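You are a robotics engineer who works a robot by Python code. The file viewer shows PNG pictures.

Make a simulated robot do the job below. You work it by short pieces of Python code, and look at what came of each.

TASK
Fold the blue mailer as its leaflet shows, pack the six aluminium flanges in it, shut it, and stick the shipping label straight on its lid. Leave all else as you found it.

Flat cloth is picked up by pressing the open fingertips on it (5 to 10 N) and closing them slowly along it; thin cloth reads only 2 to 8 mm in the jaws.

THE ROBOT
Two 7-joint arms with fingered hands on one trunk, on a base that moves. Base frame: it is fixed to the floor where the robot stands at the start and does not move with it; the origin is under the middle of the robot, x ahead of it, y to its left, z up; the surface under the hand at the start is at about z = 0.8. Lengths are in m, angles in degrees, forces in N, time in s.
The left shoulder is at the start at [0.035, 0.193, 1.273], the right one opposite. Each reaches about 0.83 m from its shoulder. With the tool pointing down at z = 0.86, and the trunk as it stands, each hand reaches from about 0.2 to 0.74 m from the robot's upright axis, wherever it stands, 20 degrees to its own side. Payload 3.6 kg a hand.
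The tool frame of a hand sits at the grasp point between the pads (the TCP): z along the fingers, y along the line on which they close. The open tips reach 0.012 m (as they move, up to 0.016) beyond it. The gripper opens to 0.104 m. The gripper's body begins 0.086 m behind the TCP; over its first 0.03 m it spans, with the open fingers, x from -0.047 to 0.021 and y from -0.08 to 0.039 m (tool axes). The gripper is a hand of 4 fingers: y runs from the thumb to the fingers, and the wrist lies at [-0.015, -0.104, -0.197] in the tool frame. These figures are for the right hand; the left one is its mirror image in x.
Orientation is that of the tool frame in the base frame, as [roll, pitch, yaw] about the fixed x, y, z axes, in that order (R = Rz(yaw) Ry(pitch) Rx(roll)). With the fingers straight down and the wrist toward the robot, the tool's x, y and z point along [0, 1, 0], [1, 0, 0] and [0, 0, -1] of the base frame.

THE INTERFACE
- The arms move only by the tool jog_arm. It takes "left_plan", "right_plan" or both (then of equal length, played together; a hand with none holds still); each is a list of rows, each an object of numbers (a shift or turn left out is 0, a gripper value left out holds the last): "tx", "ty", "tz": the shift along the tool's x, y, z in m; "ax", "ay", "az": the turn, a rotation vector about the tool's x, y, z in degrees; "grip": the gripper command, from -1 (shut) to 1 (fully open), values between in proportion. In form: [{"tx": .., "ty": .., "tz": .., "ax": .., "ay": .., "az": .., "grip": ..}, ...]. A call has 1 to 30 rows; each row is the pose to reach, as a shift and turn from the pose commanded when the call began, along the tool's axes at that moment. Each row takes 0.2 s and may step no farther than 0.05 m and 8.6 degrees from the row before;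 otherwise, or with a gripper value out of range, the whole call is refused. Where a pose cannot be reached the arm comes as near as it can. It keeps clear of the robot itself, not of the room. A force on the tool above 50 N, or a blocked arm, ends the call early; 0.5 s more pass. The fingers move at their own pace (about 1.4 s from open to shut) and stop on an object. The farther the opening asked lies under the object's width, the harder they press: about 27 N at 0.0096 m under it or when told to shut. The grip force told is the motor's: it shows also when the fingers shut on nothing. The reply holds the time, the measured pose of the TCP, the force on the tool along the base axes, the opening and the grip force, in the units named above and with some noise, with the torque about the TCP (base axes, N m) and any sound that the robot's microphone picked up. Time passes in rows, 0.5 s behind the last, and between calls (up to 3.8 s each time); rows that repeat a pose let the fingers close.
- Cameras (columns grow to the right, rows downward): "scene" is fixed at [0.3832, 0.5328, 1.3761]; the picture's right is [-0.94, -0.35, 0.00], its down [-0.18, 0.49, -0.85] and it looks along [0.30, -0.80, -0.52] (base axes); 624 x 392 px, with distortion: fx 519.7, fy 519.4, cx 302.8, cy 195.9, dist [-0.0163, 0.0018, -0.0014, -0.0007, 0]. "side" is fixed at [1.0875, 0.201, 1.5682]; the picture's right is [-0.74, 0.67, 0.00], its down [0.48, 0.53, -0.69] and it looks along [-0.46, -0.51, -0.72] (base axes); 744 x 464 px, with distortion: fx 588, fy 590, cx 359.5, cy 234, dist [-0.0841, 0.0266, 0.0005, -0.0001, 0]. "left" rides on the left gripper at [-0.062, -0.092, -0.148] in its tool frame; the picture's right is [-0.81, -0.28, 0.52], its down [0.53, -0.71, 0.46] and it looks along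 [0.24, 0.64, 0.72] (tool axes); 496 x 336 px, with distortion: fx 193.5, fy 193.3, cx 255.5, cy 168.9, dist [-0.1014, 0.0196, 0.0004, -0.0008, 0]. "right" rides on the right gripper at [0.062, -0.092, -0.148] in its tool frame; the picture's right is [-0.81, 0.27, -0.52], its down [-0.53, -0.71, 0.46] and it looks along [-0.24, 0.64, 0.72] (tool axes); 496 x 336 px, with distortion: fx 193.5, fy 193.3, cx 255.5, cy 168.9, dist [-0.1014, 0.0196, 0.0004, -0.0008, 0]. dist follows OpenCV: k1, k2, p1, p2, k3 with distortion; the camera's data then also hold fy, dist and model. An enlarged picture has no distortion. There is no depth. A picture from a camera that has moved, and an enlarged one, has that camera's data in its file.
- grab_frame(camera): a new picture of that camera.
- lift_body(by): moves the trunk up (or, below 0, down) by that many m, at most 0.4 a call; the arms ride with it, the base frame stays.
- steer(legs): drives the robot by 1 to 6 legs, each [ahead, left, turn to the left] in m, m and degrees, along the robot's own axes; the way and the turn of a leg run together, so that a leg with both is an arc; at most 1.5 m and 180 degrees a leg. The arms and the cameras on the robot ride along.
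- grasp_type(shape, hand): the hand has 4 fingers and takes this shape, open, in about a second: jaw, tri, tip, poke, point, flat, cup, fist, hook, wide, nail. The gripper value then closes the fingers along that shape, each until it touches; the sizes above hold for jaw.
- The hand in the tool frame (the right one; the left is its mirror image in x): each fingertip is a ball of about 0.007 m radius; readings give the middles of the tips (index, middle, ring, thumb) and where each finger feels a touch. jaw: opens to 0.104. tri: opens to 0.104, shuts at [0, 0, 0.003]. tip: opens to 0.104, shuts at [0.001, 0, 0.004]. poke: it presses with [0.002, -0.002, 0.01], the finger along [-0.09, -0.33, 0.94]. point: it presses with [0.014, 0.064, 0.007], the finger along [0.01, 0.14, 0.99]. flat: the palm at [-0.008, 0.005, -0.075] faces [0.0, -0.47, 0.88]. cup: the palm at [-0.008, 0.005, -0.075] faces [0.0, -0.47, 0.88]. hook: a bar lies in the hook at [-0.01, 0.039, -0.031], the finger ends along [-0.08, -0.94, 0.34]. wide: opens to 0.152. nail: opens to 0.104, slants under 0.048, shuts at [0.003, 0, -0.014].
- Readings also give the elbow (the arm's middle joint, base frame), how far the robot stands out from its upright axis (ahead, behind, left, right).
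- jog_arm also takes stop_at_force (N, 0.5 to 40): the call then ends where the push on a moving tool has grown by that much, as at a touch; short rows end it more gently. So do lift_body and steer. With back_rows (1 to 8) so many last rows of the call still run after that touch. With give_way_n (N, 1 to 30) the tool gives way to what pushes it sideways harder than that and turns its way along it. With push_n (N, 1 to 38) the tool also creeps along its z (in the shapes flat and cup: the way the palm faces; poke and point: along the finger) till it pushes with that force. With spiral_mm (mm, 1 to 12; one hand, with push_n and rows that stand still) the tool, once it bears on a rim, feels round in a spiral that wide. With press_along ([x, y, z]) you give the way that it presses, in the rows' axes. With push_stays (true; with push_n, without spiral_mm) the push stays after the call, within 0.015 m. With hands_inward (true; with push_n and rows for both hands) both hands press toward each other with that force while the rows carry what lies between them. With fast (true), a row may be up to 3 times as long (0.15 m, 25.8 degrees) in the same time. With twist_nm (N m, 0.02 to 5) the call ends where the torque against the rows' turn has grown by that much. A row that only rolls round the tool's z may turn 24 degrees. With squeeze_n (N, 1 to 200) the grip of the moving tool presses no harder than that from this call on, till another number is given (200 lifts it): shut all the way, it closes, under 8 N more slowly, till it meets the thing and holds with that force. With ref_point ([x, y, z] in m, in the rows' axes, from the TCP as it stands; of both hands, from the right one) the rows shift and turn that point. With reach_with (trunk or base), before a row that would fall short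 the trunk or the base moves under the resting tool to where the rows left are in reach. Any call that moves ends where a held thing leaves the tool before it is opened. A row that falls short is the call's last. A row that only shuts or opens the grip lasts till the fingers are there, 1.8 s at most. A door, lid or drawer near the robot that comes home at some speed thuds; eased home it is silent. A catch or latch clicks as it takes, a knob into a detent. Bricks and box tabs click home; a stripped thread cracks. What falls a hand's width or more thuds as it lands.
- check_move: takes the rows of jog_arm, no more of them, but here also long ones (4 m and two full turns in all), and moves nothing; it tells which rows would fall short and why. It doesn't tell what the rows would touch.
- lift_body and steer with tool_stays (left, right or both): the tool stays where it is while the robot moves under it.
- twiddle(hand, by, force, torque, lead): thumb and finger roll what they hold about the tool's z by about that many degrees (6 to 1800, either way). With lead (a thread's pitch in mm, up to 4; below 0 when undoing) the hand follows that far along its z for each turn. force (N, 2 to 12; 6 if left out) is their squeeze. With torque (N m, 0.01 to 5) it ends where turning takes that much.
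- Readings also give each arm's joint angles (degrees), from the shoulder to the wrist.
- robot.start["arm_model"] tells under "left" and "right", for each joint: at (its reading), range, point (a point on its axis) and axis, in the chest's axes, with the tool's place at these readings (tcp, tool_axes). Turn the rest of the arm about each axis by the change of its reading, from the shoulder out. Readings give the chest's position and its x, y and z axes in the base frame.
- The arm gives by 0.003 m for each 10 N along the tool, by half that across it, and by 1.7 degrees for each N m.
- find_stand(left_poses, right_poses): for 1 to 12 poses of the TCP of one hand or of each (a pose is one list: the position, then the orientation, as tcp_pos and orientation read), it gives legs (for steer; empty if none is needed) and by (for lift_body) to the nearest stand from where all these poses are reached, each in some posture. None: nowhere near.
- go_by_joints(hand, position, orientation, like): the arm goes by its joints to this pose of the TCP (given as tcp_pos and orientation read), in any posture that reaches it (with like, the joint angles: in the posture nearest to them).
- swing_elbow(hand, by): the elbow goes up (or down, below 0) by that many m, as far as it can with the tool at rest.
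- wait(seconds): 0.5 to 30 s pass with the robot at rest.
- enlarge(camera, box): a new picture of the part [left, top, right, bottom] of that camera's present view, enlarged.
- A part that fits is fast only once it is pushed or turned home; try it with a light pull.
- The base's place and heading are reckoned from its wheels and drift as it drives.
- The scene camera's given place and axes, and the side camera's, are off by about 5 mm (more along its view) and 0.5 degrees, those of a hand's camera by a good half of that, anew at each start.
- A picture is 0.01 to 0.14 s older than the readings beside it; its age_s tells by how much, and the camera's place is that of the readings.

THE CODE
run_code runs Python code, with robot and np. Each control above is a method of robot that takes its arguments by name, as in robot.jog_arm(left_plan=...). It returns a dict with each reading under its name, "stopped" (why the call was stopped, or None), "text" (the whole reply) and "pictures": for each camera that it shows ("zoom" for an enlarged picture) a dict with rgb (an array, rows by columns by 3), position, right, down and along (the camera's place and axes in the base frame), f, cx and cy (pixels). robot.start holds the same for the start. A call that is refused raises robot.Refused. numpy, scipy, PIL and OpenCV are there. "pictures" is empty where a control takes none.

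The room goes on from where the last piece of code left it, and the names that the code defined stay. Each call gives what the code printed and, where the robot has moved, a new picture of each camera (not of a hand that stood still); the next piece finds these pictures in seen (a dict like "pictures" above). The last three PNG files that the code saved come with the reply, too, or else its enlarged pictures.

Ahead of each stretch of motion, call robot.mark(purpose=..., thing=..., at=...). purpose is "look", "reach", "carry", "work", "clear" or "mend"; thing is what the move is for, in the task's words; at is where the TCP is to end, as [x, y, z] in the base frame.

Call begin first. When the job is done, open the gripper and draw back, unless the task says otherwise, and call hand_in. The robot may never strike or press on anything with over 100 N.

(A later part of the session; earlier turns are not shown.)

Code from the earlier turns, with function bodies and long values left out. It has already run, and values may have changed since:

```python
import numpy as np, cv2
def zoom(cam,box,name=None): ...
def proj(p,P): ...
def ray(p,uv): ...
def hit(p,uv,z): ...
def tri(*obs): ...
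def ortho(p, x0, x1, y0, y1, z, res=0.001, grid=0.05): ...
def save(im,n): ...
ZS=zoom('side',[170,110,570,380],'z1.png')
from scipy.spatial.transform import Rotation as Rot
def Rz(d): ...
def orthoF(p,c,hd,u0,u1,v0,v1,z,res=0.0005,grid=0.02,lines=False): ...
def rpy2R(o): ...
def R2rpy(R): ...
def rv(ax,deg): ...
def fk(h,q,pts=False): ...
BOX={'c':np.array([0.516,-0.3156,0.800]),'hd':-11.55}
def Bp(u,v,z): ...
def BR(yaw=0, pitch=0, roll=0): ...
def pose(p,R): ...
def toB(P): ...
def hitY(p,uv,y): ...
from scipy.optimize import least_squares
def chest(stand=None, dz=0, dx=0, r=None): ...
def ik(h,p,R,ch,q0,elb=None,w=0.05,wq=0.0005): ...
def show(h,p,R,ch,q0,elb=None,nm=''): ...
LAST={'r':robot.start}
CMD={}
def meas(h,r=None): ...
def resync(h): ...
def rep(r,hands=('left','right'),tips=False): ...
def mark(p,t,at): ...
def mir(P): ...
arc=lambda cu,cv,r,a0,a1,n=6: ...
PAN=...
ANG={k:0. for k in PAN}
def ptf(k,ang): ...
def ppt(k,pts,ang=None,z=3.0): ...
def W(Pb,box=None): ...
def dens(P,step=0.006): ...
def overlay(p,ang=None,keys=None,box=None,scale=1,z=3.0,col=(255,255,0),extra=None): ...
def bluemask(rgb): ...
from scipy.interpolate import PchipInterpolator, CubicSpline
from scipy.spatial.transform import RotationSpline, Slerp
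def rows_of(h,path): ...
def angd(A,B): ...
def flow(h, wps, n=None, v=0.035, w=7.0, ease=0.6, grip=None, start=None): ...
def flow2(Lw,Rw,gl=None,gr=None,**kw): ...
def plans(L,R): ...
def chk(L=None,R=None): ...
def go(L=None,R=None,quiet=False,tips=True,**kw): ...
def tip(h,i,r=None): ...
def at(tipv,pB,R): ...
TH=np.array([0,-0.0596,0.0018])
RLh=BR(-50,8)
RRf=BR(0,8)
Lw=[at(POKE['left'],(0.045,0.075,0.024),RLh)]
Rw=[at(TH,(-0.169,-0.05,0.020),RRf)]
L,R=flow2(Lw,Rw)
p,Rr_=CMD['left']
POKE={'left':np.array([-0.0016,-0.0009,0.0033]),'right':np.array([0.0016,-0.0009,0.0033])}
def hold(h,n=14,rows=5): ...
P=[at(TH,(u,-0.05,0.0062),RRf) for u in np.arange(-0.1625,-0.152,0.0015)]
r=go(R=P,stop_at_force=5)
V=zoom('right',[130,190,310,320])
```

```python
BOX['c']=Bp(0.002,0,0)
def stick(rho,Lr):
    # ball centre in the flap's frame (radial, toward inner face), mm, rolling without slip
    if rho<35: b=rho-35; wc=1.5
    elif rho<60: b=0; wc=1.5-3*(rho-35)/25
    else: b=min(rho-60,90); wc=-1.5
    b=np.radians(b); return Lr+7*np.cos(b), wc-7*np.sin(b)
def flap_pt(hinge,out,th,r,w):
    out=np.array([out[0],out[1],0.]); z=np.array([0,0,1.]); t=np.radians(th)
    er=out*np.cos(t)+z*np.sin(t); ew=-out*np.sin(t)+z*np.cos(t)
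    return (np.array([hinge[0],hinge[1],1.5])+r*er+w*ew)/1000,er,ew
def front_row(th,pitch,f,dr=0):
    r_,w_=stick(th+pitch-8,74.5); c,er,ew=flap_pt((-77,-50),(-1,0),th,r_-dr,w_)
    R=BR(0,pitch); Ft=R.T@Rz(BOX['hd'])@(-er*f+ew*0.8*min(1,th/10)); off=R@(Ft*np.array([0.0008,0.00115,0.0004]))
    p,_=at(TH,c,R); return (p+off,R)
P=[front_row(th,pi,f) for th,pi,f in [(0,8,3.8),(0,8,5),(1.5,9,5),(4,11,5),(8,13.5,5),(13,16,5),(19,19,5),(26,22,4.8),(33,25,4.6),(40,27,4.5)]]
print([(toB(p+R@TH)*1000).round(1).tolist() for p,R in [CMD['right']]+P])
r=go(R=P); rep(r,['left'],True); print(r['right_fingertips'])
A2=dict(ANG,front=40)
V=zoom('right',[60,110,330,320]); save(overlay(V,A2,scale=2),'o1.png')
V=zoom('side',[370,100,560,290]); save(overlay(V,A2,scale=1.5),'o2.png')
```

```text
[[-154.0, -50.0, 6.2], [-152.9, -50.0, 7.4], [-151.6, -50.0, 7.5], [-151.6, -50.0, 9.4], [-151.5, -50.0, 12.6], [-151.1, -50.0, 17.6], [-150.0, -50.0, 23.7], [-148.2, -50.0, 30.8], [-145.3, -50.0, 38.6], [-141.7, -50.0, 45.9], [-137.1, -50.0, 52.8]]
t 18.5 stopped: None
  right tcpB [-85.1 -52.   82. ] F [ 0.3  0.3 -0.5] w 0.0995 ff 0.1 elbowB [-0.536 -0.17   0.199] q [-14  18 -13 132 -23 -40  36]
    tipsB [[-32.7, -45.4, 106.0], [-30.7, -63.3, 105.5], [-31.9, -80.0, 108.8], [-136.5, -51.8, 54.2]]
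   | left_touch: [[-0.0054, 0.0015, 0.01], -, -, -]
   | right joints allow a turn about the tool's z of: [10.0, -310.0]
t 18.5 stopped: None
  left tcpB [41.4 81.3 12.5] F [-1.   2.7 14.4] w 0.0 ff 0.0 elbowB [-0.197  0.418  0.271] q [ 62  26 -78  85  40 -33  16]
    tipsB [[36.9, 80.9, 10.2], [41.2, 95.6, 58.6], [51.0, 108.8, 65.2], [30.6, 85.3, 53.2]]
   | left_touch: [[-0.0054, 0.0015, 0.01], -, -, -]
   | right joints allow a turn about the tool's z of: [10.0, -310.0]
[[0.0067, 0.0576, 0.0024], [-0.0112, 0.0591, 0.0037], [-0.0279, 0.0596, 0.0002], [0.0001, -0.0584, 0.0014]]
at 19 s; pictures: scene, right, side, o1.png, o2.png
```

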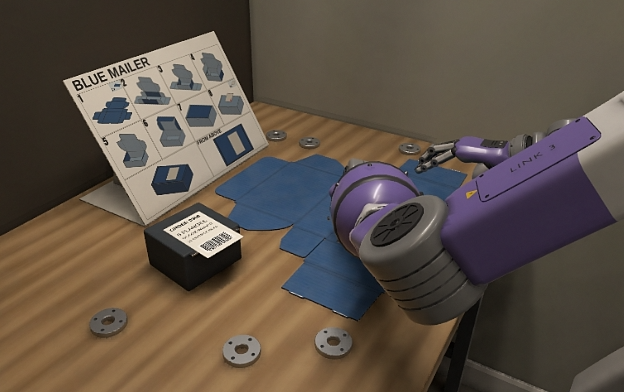

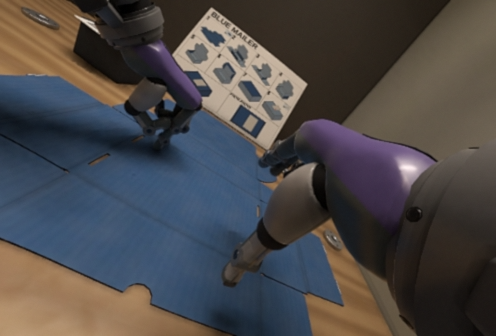

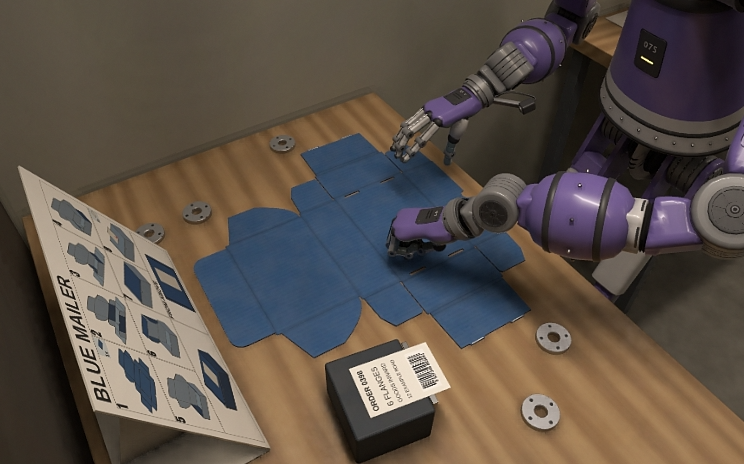

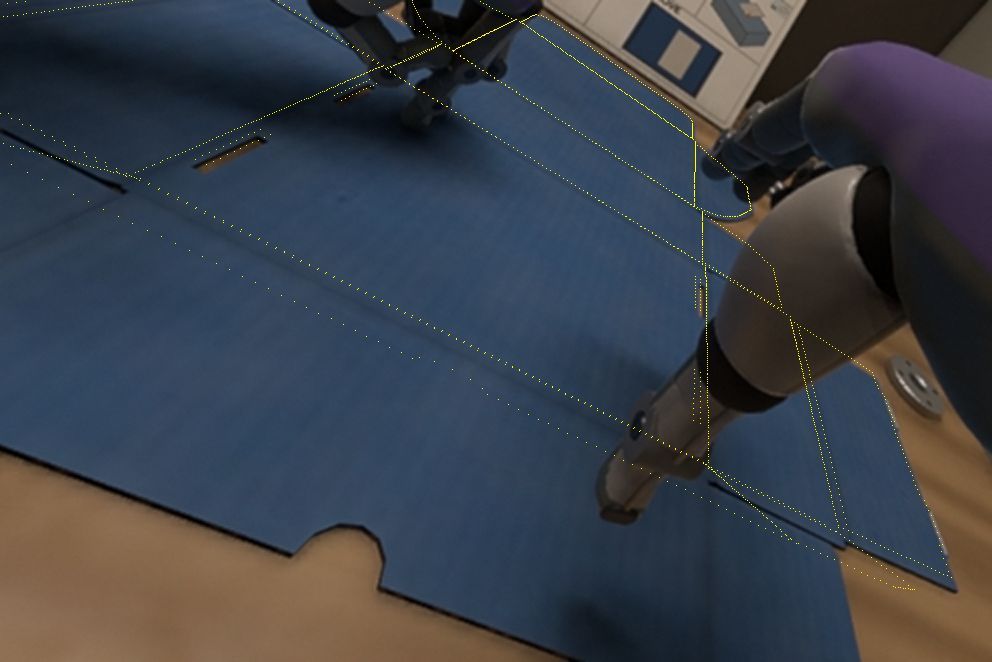

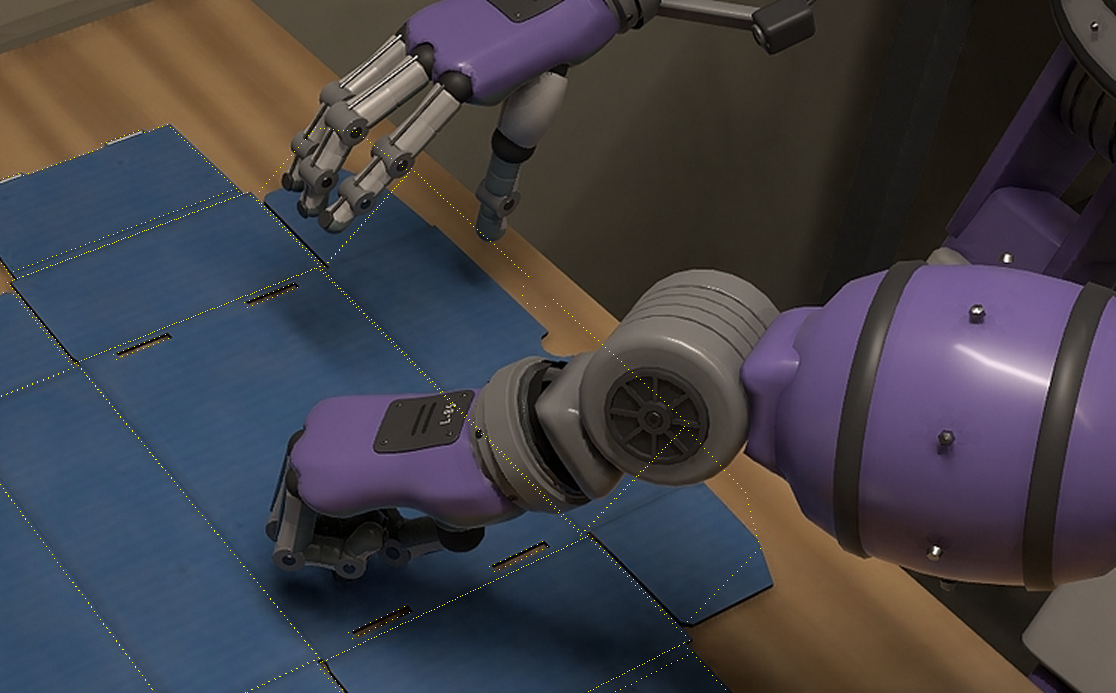

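```python
RN=BR(0,12)
mark('mend','blue mailer (front wall edge)',Bp(-0.14,-0.05,0.03))
r=robot.grasp_type(shape='nail',hand='right'); rep(r,['right']); print(r['right_fingertips'])
gw=lambda w: 2*w/0.104-1
P=flow('right',[(Bp(-0.14,-0.05,0.028),RN)],n=6,grip=gw(0.042))
r=go(R=P); print(r['right_fingertips'])
V=zoom('right',[190,120,330,260],'o1.png'); p,R=meas('right')
print([proj(V,p+R@np.array(t)) for t in r['right_fingertips']])
V2=zoom('side',[420,120,520,200],'o2.png')
```

```text
t 19.4 stopped: None
  right tcpB [-84.6 -52.1  81.5] F [-0.1 -0.2  0.6] w 0.0949 ff 0.0 elbowB [-0.536 -0.17   0.199] q [-14  18 -13 132 -23 -40  36]
   | left_touch: [[-0.0051, 0.002, 0.0109], -, -, -]
[[0.0006, 0.055, 0.0029], [-0.0092, -0.0033, -0.045], [-0.025, -0.0066, -0.0535], [0.0004, -0.0589, 0.0017]]
t 21.2 stopped: None
  right tcpB [-139.5  -52.2   29.4] F [-0.1  0.7  0.1] w 0.0418 ff 0.0 elbowB [-0.546 -0.187  0.21 ] q [-16  22 -16 132 -17 -50  34]
    tipsB [[-115.5, -51.1, 49.1], [-153.4, -61.0, 74.9], [-158.3, -77.1, 82.2], [-170.7, -51.8, 38.4]]
   | left_touch: [[-0.0047, 0.0029, 0.0111], -, -, -]
   | right joints allow a turn about the tool's z of: [10.0, -310.0]
[[0.0011, 0.0277, -0.0142], [-0.0089, -0.0039, -0.0474], [-0.025, -0.0071, -0.0555], [0.0003, -0.0286, -0.0154]]
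[array([[267.6234, 132.6054]]), array([[326.0852, 176.1353]]), array([[378.9903, 200.0212]]), array([[233.7543, 253.1391]])]
at 21 s; pictures: scene, right, side, o1.png, o2.png
```

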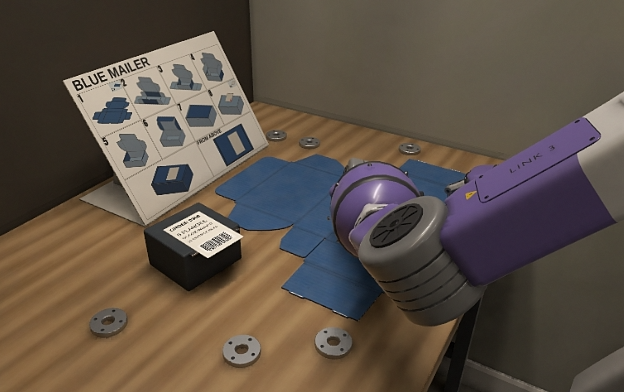

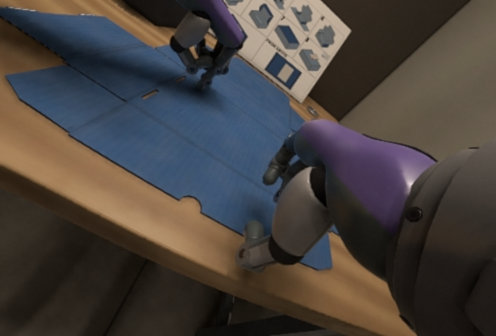

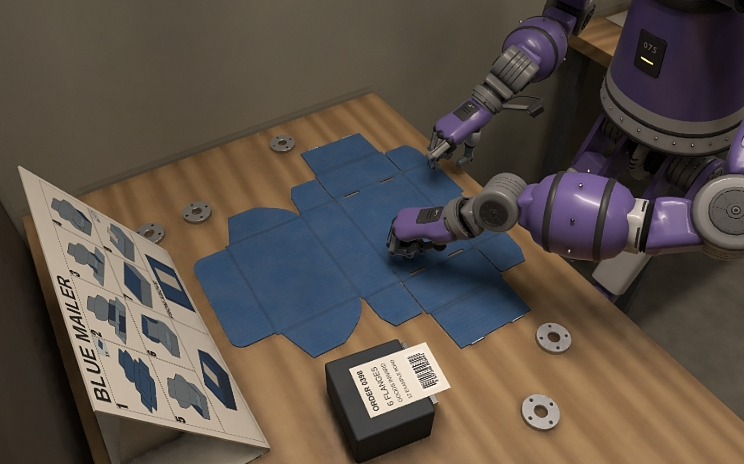

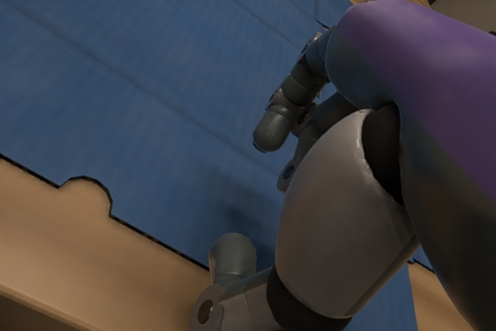

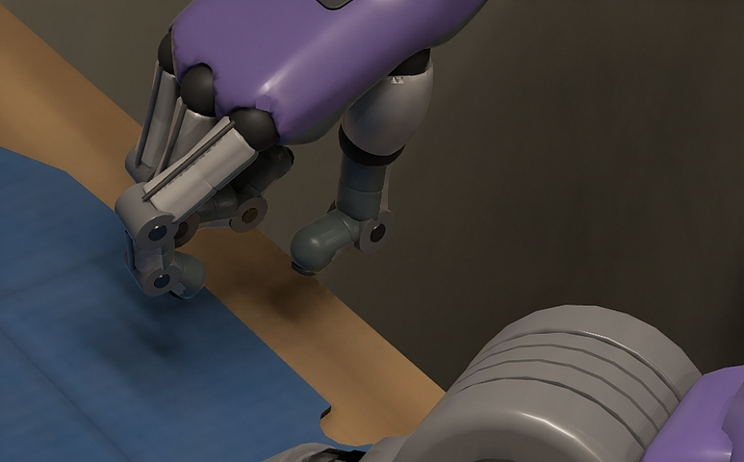

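```python
p,R=meas('right')
def hitT(pic,uv,x,p,R):  # on the tool-frame plane x=const
    d=R.T@ray(pic,uv); o=R.T@(pic['position']-p); return (o+d*(x-o[0])/d[0])*1000
for nm,uv,x in [('thumb tip',(311,247),0.0003),('IP cap',(377,233),0.009),('MCP',(371,143),0.0),('nail front',(293,266),0.0),('idx tip',(191,277),0.001),('idx DIP cap',(161,281),0.010),('idx PIP cap',(158,231),0.012),('idx MCP',(254,126),0.008),('CMC',(405,62),0.0)]:
    print(nm,hitT(V2,uv,x,p,R).round(1))
for nm,uv,x in [('thumb tip',(234,255),0.0003),('IP cap',(205,311),0.009),('idx tip',(268,136),0.001),('idx DIP cap',(275,101),0.010)]:
    print('hand cam',nm,hitT(V,uv,x,p,R).round(1))
V3=zoom('side',[450,135,490,170],'o1.png')
V4=zoom('side',[420,135,460,170],'o2.png')
```

```text
thumb tip [  0.3 -29.8 -13.1]
IP cap [  9.  -49.5 -21. ]
MCP [  0.  -41.3 -53. ]
nail front [  0.  -24.6  -6. ]
idx tip [  1.  23. -11.]
idx DIP cap [ 10.   45.6 -19.7]
idx PIP cap [ 12.   56.  -42.6]
idx MCP [  8.   24.3 -74.9]
CMC [  0.  -43.8 -84.1]
hand cam thumb tip [  0.3 -29.4 -16. ]
hand cam IP cap [  9.  -53.8 -27. ]
hand cam idx tip [  1.   25.2 -15.4]
hand cam idx DIP cap [ 10.   28.4 -31.5]
at 21 s; pictures: o1.png, o2.png
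```

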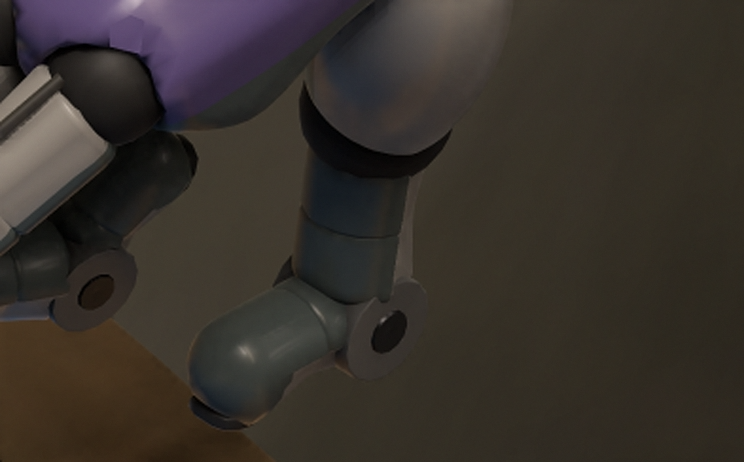

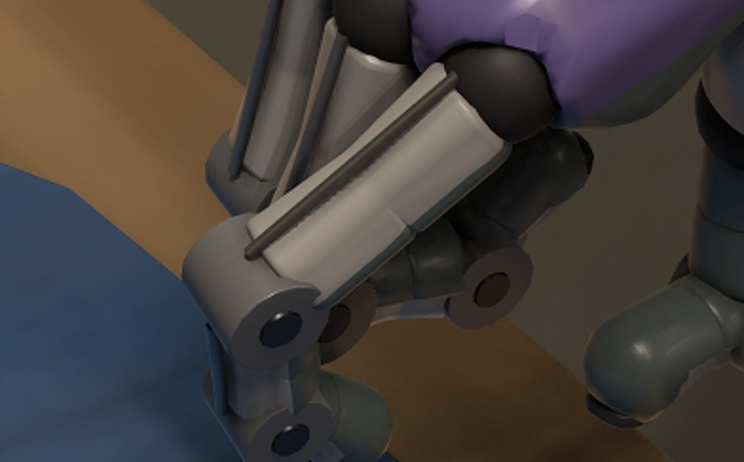

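```python
TN=np.array([0.0003,-0.0286,-0.0154]); RN=BR(0,5.5)
mark('reach','blue mailer (front wall edge)',at(TN,(-0.165,-0.05,0.009),RN)[0])
P=flow('right',[at(TN,(-0.166,-0.05,0.0135),RN)],n=3)
r=go(R=P,quiet=True)
P=[at(TN,(-0.166,-0.05,z),RN) for z in (0.011,0.009,0.007,0.005,0.003)]
r=go(R=P,stop_at_force=3); print(r['right_fingertips'],r['right_orientation'])
V=zoom('right',[190,160,320,290],'o1.png')
V3=zoom('side',[415,145,485,200],'o2.png')
```

```text
t 23.8 stopped: stopped in row 5 (right hand): the force on the tool changed by as much as was asked; the commanded pose now lies on the row's line, as far along as the tool got
  right tcpB [-135.9  -52.    -4.1] F [ 0.5  0.4 -0.1] w 0.0425 ff 0.0 elbowB [-0.523 -0.19   0.199] q [-11  22 -17 126 -11 -54  33]
    tipsB [[-109.8, -50.9, 12.8], [-144.5, -60.8, 42.7], [-148.5, -76.9, 50.5], [-166.8, -51.5, 8.5]]
   | left_touch: [[-0.006, 0.0018, 0.0103], -, -, -]
   | right joints allow a turn about the tool's z of: [20.0, -300.0]
   | stopped in row 5 (right hand): the force on the tool changed by as much as was asked; the commanded pose now lies on the row's line, as far along as the tool got
[[0.0011, 0.0277, -0.0142], [-0.0089, -0.0039, -0.0474], [-0.025, -0.0071, -0.0555], [0.0004, -0.0295, -0.0156]] [174.3, 0.1, 78.4]
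at 24 s; pictures: scene, right, side, o1.png, o2.png
```

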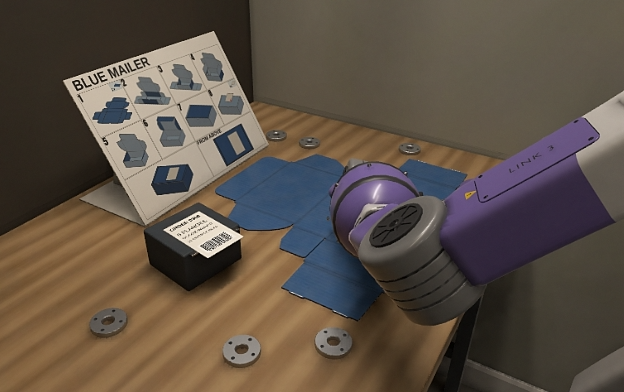

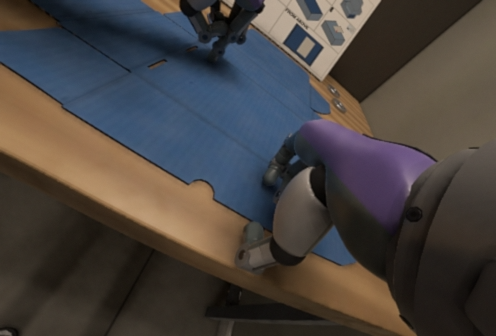

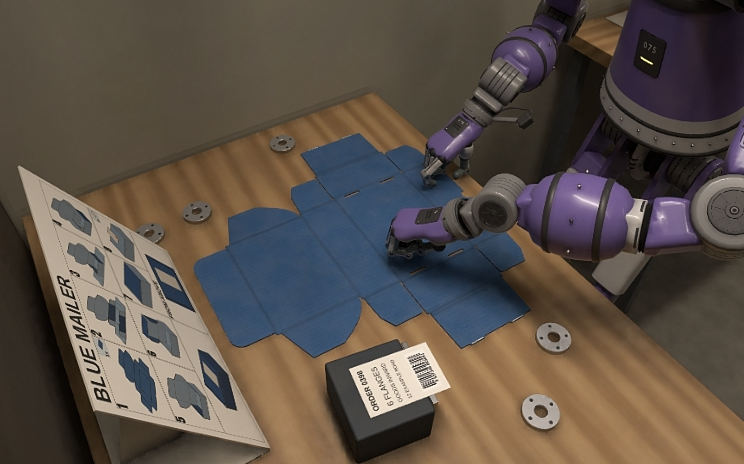

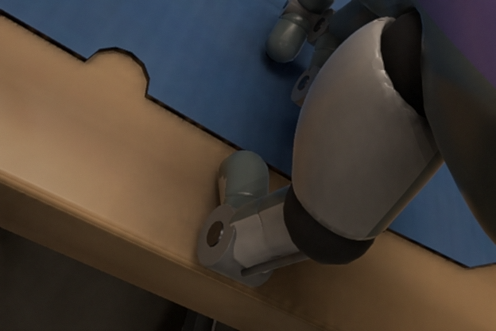

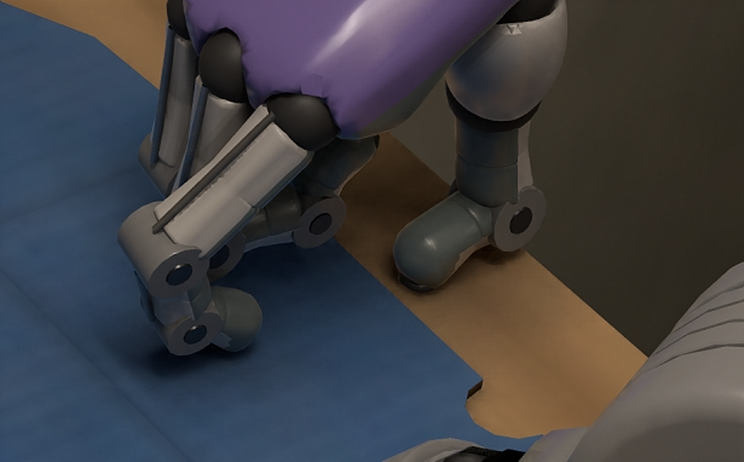

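```python
mark('work','blue mailer (get under the front wall edge)',at(TN,(-0.15,-0.05,0.008),RN)[0])
P=[at(TN,(u,-0.05,0.0062),RN) for u in np.arange(-0.164,-0.1459,0.003)]
r=go(R=P,stop_at_force=9); print(r['right_fingertips'],r['right_orientation'],r['right_ft_torque'])
V=zoom('right',[170,160,300,290],'o1.png')
V3=zoom('side',[415,145,485,200],'o2.png')
```

```text
t 25.3 stopped: stopped in row 5 (right hand): the force on the tool changed by as much as was asked; the commanded pose now lies on the row's line, as far along as the tool got
  right tcpB [-129.6  -50.4   -4.3] F [-2.7 -0.2  5. ] w 0.0417 ff 0.1 elbowB [-0.512 -0.189  0.194] q [ -9  22 -18 125 -10 -56  32]
    tipsB [[-103.2, -49.2, 12.2], [-137.5, -59.3, 42.6], [-141.3, -75.4, 50.4], [-160.3, -50.0, 8.7]]
   | left_touch: [[-0.0039, 0.0021, 0.0103], -, -, -]
   | right_touch: [-, -, -, [-0.0021, -0.0286, -0.0073]]
   | right joints allow a turn about the tool's z of: [20.0, -300.0]
   | stopped in row 5 (right hand): the force on the tool changed by as much as was asked; the commanded pose now lies on the row's line, as far along as the tool got
[[0.0011, 0.0277, -0.0142], [-0.0089, -0.0039, -0.0474], [-0.025, -0.0071, -0.0555], [0.0004, -0.0295, -0.0156]] [175.1, 0.0, 78.6] [0.02, 0.12, -0.01]
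at 25 s; pictures: scene, right, side, o1.png, o2.png
```

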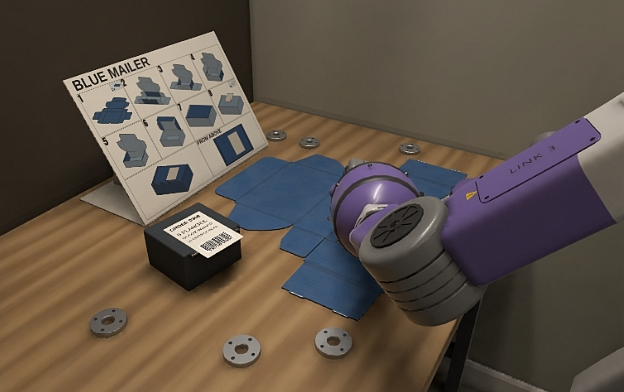

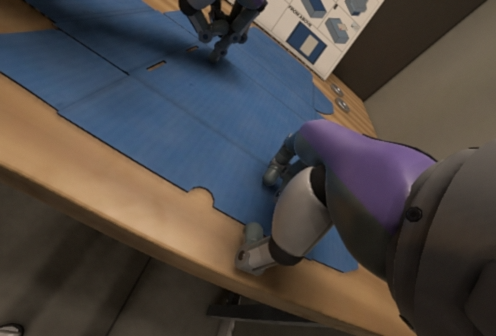

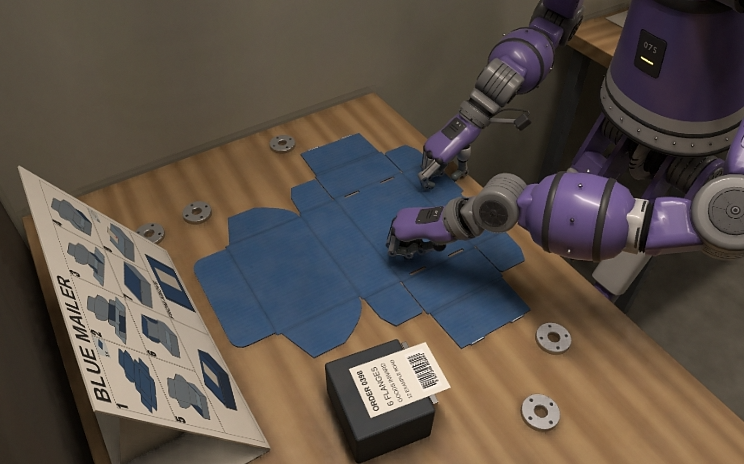

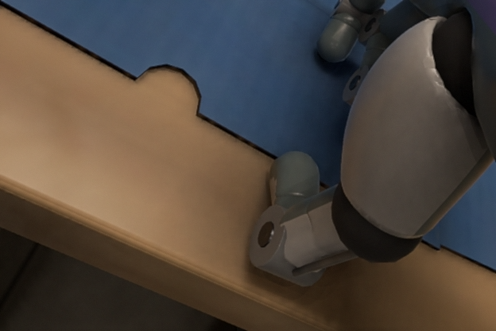

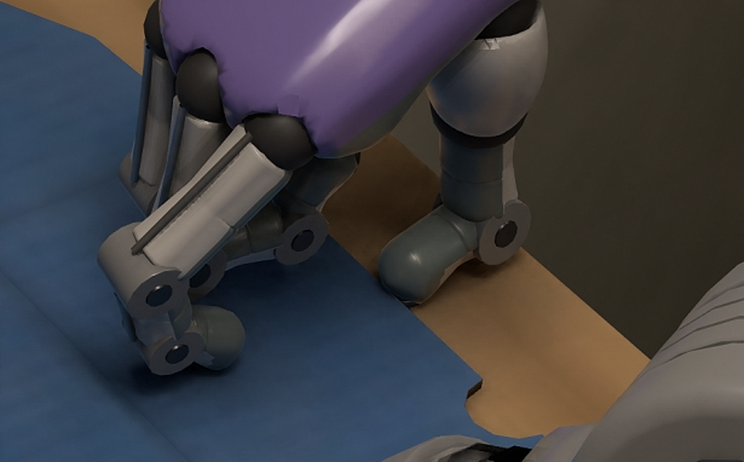

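```python
print((toB(CMD['right'][0]+CMD['right'][1]@TN)*1000).round(1))
P=[at(TN,(u,-0.05,0.0074),RN) for u in (-0.157,-0.1555,-0.154,-0.153,-0.153,-0.153)]
r=go(R=P); print(r['right_fingertips'],r['right_orientation'],r['right_ft_torque']); rep(r,['left'])
V=zoom('right',[170,160,300,290],'o1.png')
V3=zoom('side',[415,145,485,200],'o2.png')
```

```text
[-158.9  -50.1    7.1]
t 26.5 stopped: None
  right tcpB [-124.5  -49.7   -4.6] F [-5.9 -0.8  5.8] w 0.0418 ff 0.0 elbowB [-0.506 -0.189  0.191] q [ -9  22 -17 124 -10 -55  32]
    tipsB [[-98.3, -48.6, 12.2], [-133.0, -58.7, 42.2], [-137.0, -74.8, 49.9], [-155.4, -49.1, 7.9]]
   | left_mean force: [-0.29, 2.79, 14.35]
   | left_touch: [[-0.0046, 0.005, 0.0109], -, -, -]
   | right_mean force: [-6.69, 0.32, 6.61]
   | right_touch: [-, -, -, [-0.0025, -0.0287, -0.0067]]
   | right joints allow a turn about the tool's z of: [20.0, -300.0]
[[0.0011, 0.0277, -0.0142], [-0.0089, -0.0039, -0.0474], [-0.025, -0.0071, -0.0555], [0.0007, -0.0295, -0.0155]] [174.4, -0.1, 78.5] [0.01, 0.14, 0.01]
t 26.5 stopped: None
  left tcpB [39.7 81.2 12.6] F [-1.5  2.3 14.1] w 0.0 ff 0.0 elbowB [-0.196  0.418  0.271] q [ 62  26 -78  85  40 -33  16]
   | left_mean force: [-0.29, 2.79, 14.35]
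   | left_touch: [[-0.0046, 0.005, 0.0109], -, -, -]
   | right_mean force: [-6.69, 0.32, 6.61]
   | right_touch: [-, -, -, [-0.0025, -0.0287, -0.0067]]
   | right joints allow a turn about the tool's z of: [20.0, -300.0]
at 27 s; pictures: scene, right, side, o1.png, o2.png
```

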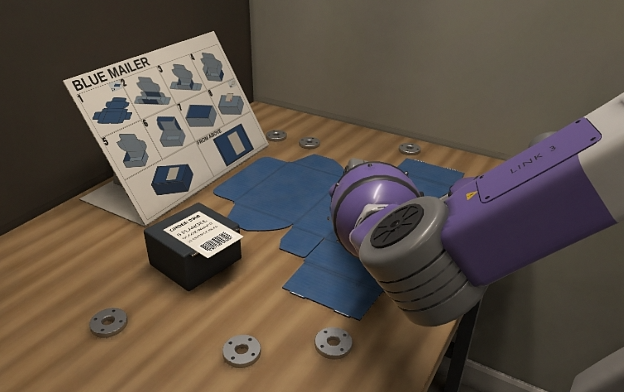

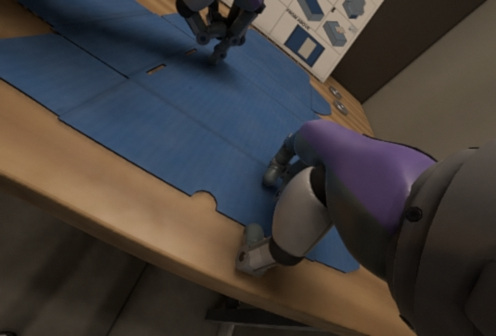

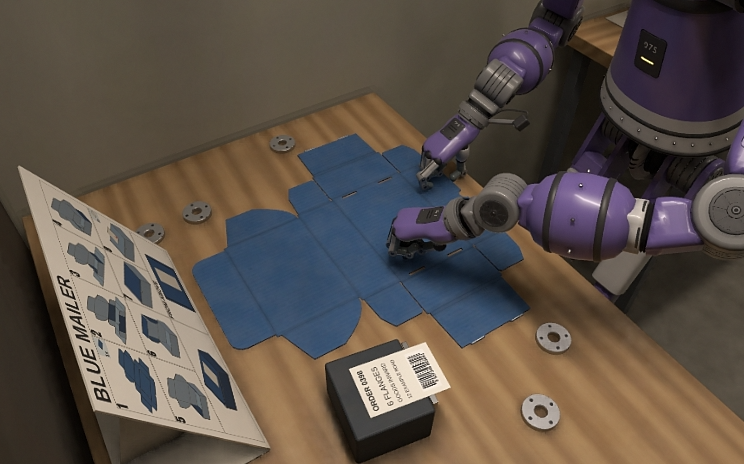

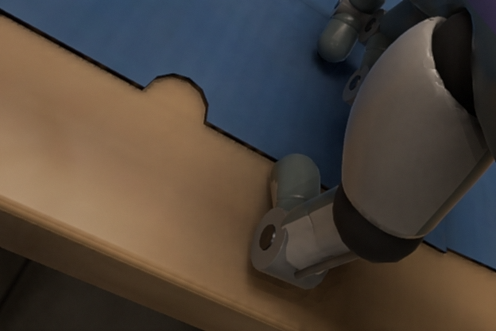

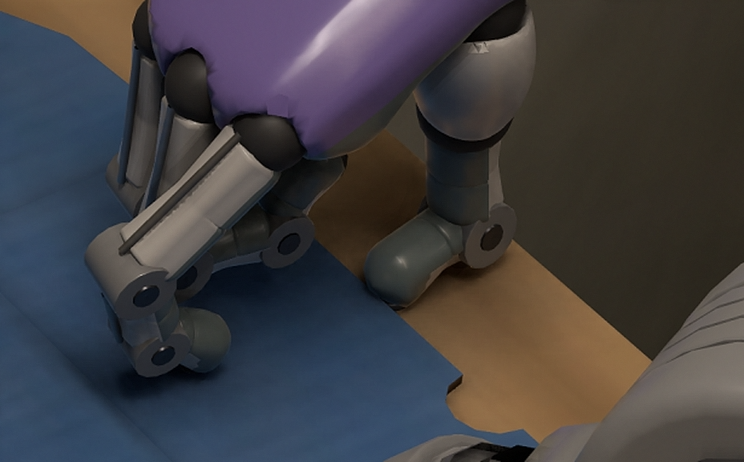

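```python
def tipsW(h,r=None):
    r=r or LAST['r']; p,R=meas(h,r); return np.array(r[h+'_fingertips'])@R.T+p
print('side',proj(V3,tipsW('right')),V3['f'],np.linalg.norm(tipsW('right')[3]-V3['position']))
print('right',proj(V,tipsW('right')),V['f'])
from scipy.ndimage import map_coordinates
def outline_flat(keys,ang=None):
    # free edges of the listed panels, with outward normals (box frame)
    out=[]
    for k in keys:
        Pm=np.array(PAN[k][3],float); c=Pm.mean(0)
        for a,b in zip(Pm,np.roll(Pm,-1,0)):
            l=np.linalg.norm(b-a)
            if l<12: continue
            t=(b-a)/l; n=np.array([t[1],-t[0]]); n*=np.sign(n@((a+b)/2-c))
            for s in np.arange(3,l-2,5):
                q=a+t*s; out.append((ppt(k,[q],ang)[0],ppt(k,[q+n],ang)[0]))
    return np.array(out)
def edge_obs(p,O,box,sr=6):
    f=p['rgb'].astype(float); b=np.clip((f[...,2]-f[...,0]),0,None); wood=(f[...,0]-f[...,2])/(f.sum(2)+1); bl=(f[...,2]-f[...,0])/(f.sum(2)+1)
    Pw=W(O[:,0],box); ok=((Pw-p['position'])@p['along'])>0.03
    A=proj(p,Pw); Bq=proj(p,W(O[:,1],box)); obs=[]
    for i in np.where(ok)[0]:
        d=Bq[i]-A[i]; s=np.linalg.norm(d); ts=np.arange(-sr,sr+0.01,0.25); xy=A[i]+np.outer(ts,d)
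        if xy.min()<2 or xy[:,0].max()>f.shape[1]-3 or xy[:,1].max()>f.shape[0]-3: continue
        g=lambda im: map_coordinates(im,[xy[:,1],xy[:,0]],order=1)
        vb=g(b); 
        if g(bl)[:4].min()<0.10 or g(wood)[-4:].min()<0.12 or vb[:4].mean()<15: continue
        j=np.argmax(vb<0.5*vb[:4].mean())
        if j<2: continue
        obs.append((i,xy[j]-d*0.125,d))
    return obs
def fit_flat(pics,keys,box,ang=None,sr=6,it=3):
    O=outline_flat(keys,ang); box=dict(box)
    for k in range(it):
        OB=[(p,edge_obs(p,O,box,sr if k==0 else 5)) for p in pics]
        def res(x):
            bx={'c':box['c']+np.array([x[0],x[1],0]),'hd':box['hd']+x[2]*100}; e=[]
            for p,ob in OB:
                if not ob: continue
                idx=[o[0] for o in ob]; uv=np.array([o[1] for o in ob])
                Pw=W(O[idx,0],bx); N=(W(O[idx,1],bx)-Pw)*1000
                H=np.array([hit(p,q,z) for q,z in zip(uv,Pw[:,2])]) if not hasattr(res,'H') or id(p) not in res.H else res.H[id(p)]
                res.H=getattr(res,'H',{}); res.H[id(p)]=H
                e.append(((H-Pw)*N).sum(1)*1000)
            return np.concatenate(e)
        s=least_squares(res,[0,0,0],loss='soft_l1',f_scale=0.5,x_scale=0.001)
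        box={'c':box['c']+np.array([s.x[0],s.x[1],0]),'hd':box['hd']+s.x[2]*100}
    return box,len(s.fun),np.median(np.abs(s.fun))
FLAT=[k for k in PAN if k!='base']
b0,n,e=fit_flat([ZS],FLAT,BOX); print('start side',b0,n,e)
ZS2=zoom('side',[170,110,570,380])
g={'c':Bp(0.003,-0.0015,0),'hd':BOX['hd']+2}
b1,n,e=fit_flat([ZS2],FLAT,g,sr=9); print('now side',b1,n,e)
VRn=zoom('right',[0,40,330,320]); b2,n,e=fit_flat([VRn],FLAT,b1,sr=9); print('now right',b2,n,e)
VLn=zoom('left',[150,60,496,336]); 
save(overlay(ZS2,box=b1,scale=1.5),'o1.png'); save(overlay(VRn,box=b1,scale=2),'o2.png'); save(overlay(VLn,box=b1,scale=2),'o3.png')
```

```text
side [[197.0054 336.5961]
 [305.6515 163.6429]
 [281.7446  94.0867]
 [391.7409 267.8086]] 4910.6 1.1825315176186153
right [[328.9181  42.7786]
 [389.0622  88.64  ]
 [444.3248 113.6567]
 [290.9523 171.2389]] 464.8
start side {'c': array([ 0.5163, -0.3148,  0.8   ]), 'hd': np.float64(-11.610644429648552)} 378 0.8433498340200472
now side {'c': array([ 0.5187, -0.3169,  0.8   ]), 'hd': np.float64(-10.672397974358438)} 336 0.7627276586408718
now right {'c': array([ 0.5186, -0.3119,  0.8   ]), 'hd': np.float64(-11.040696796567174)} 50 0.1701514418956323
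at 27 s; pictures: o1.png, o2.png, o3.png
```

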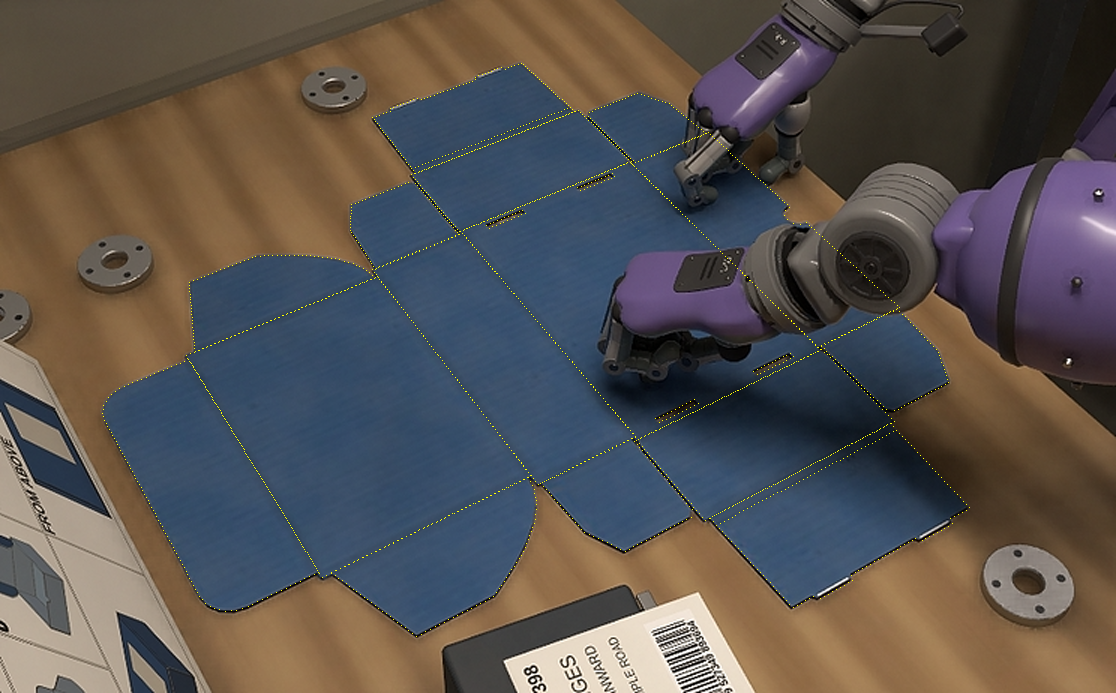

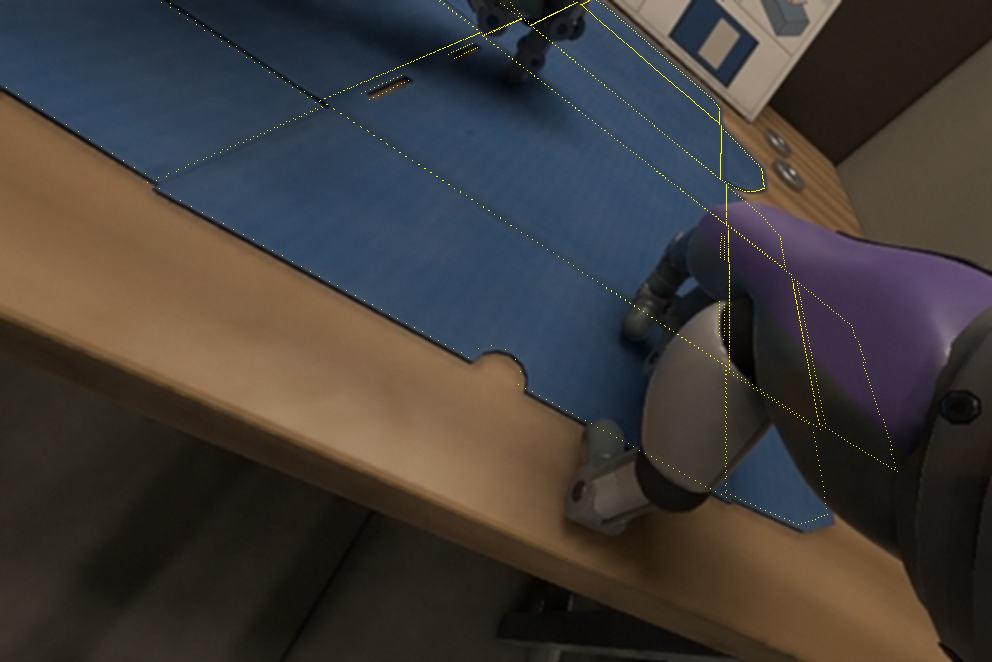

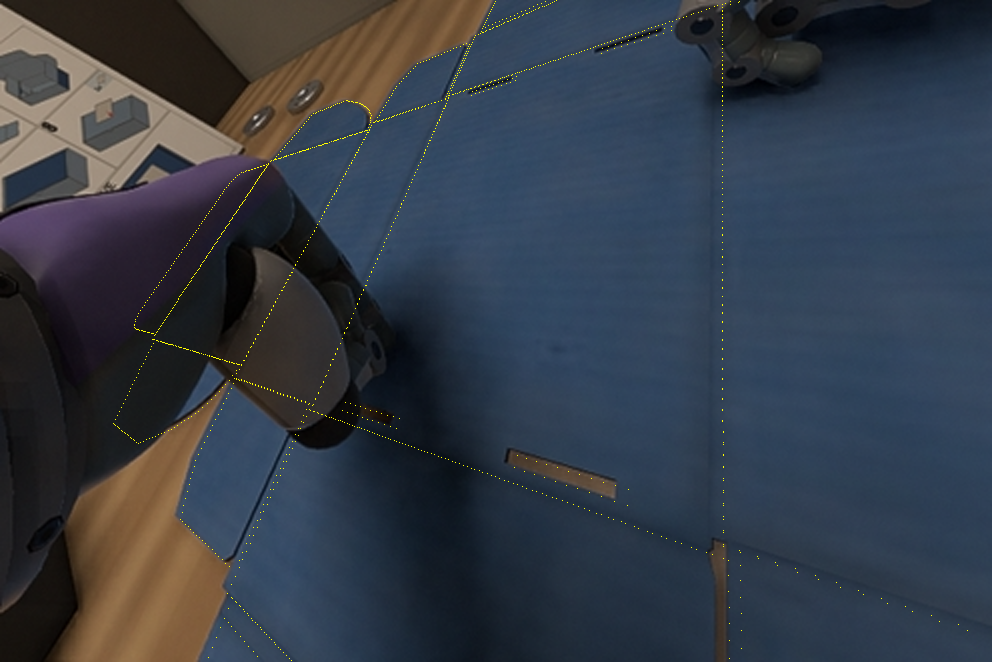

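```python
BOX['c']=np.array([0.5204,-0.3172,0.8]); BOX['hd']=-10.67
print((toB(tipsW('right')[3])*1000).round(1),(toB(CMD['right'][0]+CMD['right'][1]@TN)*1000).round(1))
mark('work','blue mailer (raise the front wall)',at(TN,(-0.135,-0.05,0.055),RN)[0])
r=hold('left',22,rows=3)
c0=toB(CMD['right'][0]+CMD['right'][1]@TN)
def nail_arc(c0,hinge,out,th,Lr,inter):
    a,er,_=flap_pt(hinge,out,th,Lr-inter,-0.4); b,_,_=flap_pt(hinge,out,0,Lr,-0.4)
    return c0+a-b
P=[at(TN,nail_arc(c0,(-77,0),(-1,0),th,74.5,i),RN) for th,i in [(1,0),(3,0),(6,0.2),(10,0.4),(15,0.6),(20,0.8),(25,1.0),(25,1.0),(25,1.0)]]
r=go(R=P); print(r['right_fingertips'],r['right_orientation'],r['right_ft_torque']); rep(r,['left'])
V=zoom('right',[170,160,300,290],'o1.png')
V3=zoom('side',[400,120,500,200],'o2.png')
```

```text
[-158.8  -46.     7.9] [-156.4  -46.9    7.4]
t 27.5 stopped: None
  left tcpB [39.9 80.3 13.3] F [ 0.3  4.  21.8] w 0.0 ff 0.1 elbowB [-0.192  0.421  0.268] q [ 62  26 -78  85  40 -32  16]
    tipsB [[38.1, 78.6, 10.3], [39.5, 94.8, 59.3], [49.5, 107.9, 65.9], [28.6, 83.9, 52.9]]
   | left_mean force: [0.3, 3.24, 19.32]
   | left_touch: [[-0.0049, 0.0036, 0.0103], -, -, -]
   | right_mean force: [-7.04, 0.1, 5.08]
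   | right_touch: [-, -, -, [-0.0028, -0.0282, -0.007]]
   | left joints allow a turn about the tool's z of: [10.0, -130.0]
t 29.8 stopped: None
  right tcpB [-117.8  -47.5   26.4] F [-0.5 -1.  -0.2] w 0.0413 ff 0.0 elbowB [-0.504 -0.182  0.191] q [ -7  22 -17 129  -8 -61  30]
    tipsB [[-91.8, -46.8, 43.4], [-126.8, -56.4, 73.1], [-131.1, -72.4, 80.8], [-147.8, -46.7, 39.3]]
   | left_mean force: [0.6, 2.87, 22.85]
   | left_touch: [[-0.0045, 0.0029, 0.0107], -, -, -]
   | right_mean force: [0.13, 0.2, 0.1]
   | right joints allow a turn about the tool's z of: [20.0, -300.0]
[[0.0011, 0.0277, -0.0142], [-0.0089, -0.0039, -0.0474], [-0.025, -0.0071, -0.0555], [0.0004, -0.0285, -0.016]] [174.0, -0.1, 78.5] [0.0, 0.02, -0.01]
t 29.8 stopped: None
  left tcpB [39.4 79.1 12.5] F [ 1.6  1.1 21. ] w 0.0 ff 0.1 elbowB [-0.192  0.421  0.268] q [ 62  26 -78  85  40 -32  16]
   | left_mean force: [0.6, 2.87, 22.85]
   | left_touch: [[-0.0045, 0.0029, 0.0107], -, -, -]
   | right_mean force: [0.13, 0.2, 0.1]
   | right joints allow a turn about the tool's z of: [20.0, -300.0]
at 30 s; pictures: scene, right, side, o1.png, o2.png
```

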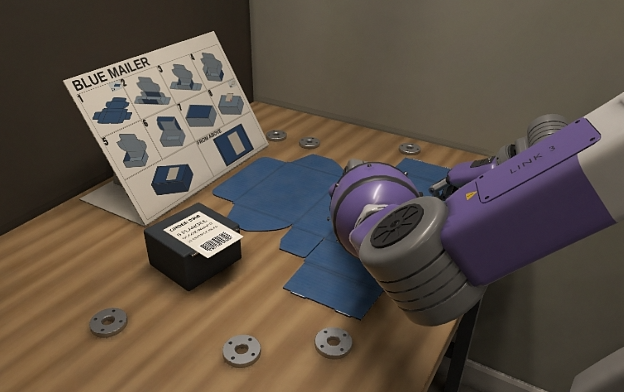

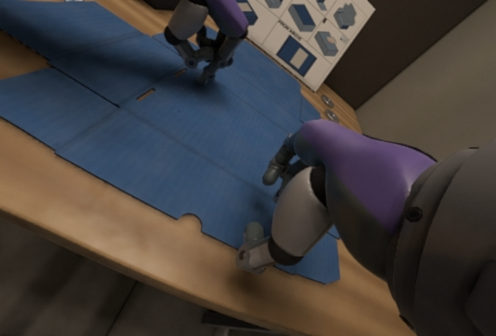

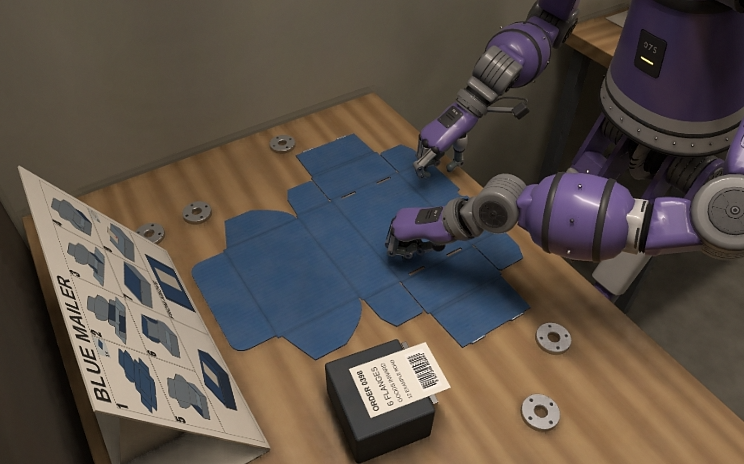

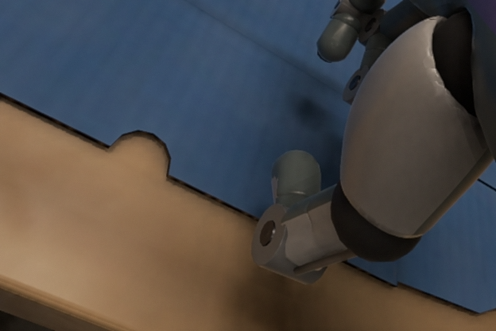

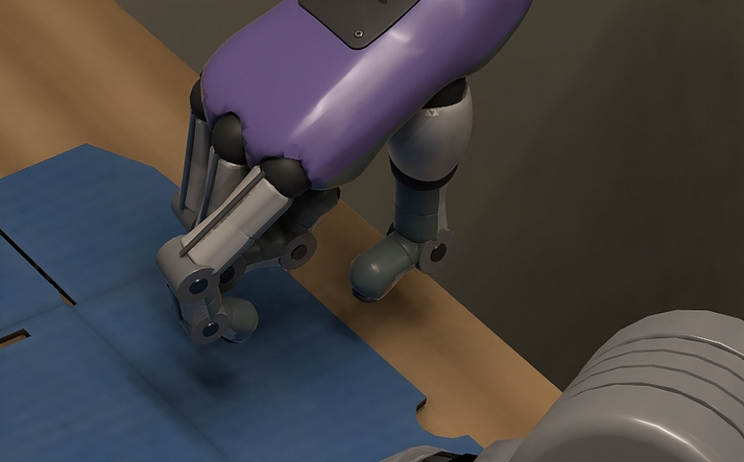

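```python
ZS3=zoom('side',[170,110,570,380])
NOF=[k for k in FLAT if k not in('front','feL','feR')]
bA,n,e=fit_flat([ZS2],NOF,b1); print(bA,n,e)
bB,n,e=fit_flat([ZS3],NOF,b1); print(bB,n,e)
i1=orthoF(ZS2,bA['c'],bA['hd'],-0.18,-0.04,-0.22,0.22,0.803,res=0.0004); i2=orthoF(ZS3,bB['c'],bB['hd'],-0.18,-0.04,-0.22,0.22,0.803,res=0.0004)
save(np.vstack([i1,i2]),'o1.png')
zoom('right',[40,130,200,240],'o2.png'); zoom('side',[470,215,540,290],'o3.png');
```

```text
{'c': array([ 0.5186, -0.3166,  0.8   ]), 'hd': np.float64(-10.678000635478686)} 288 0.7707307877594959
{'c': array([ 0.5196, -0.3176,  0.8   ]), 'hd': np.float64(-10.170564280676794)} 293 0.7312813693827465
at 30 s; pictures: o1.png, o2.png, o3.png
```

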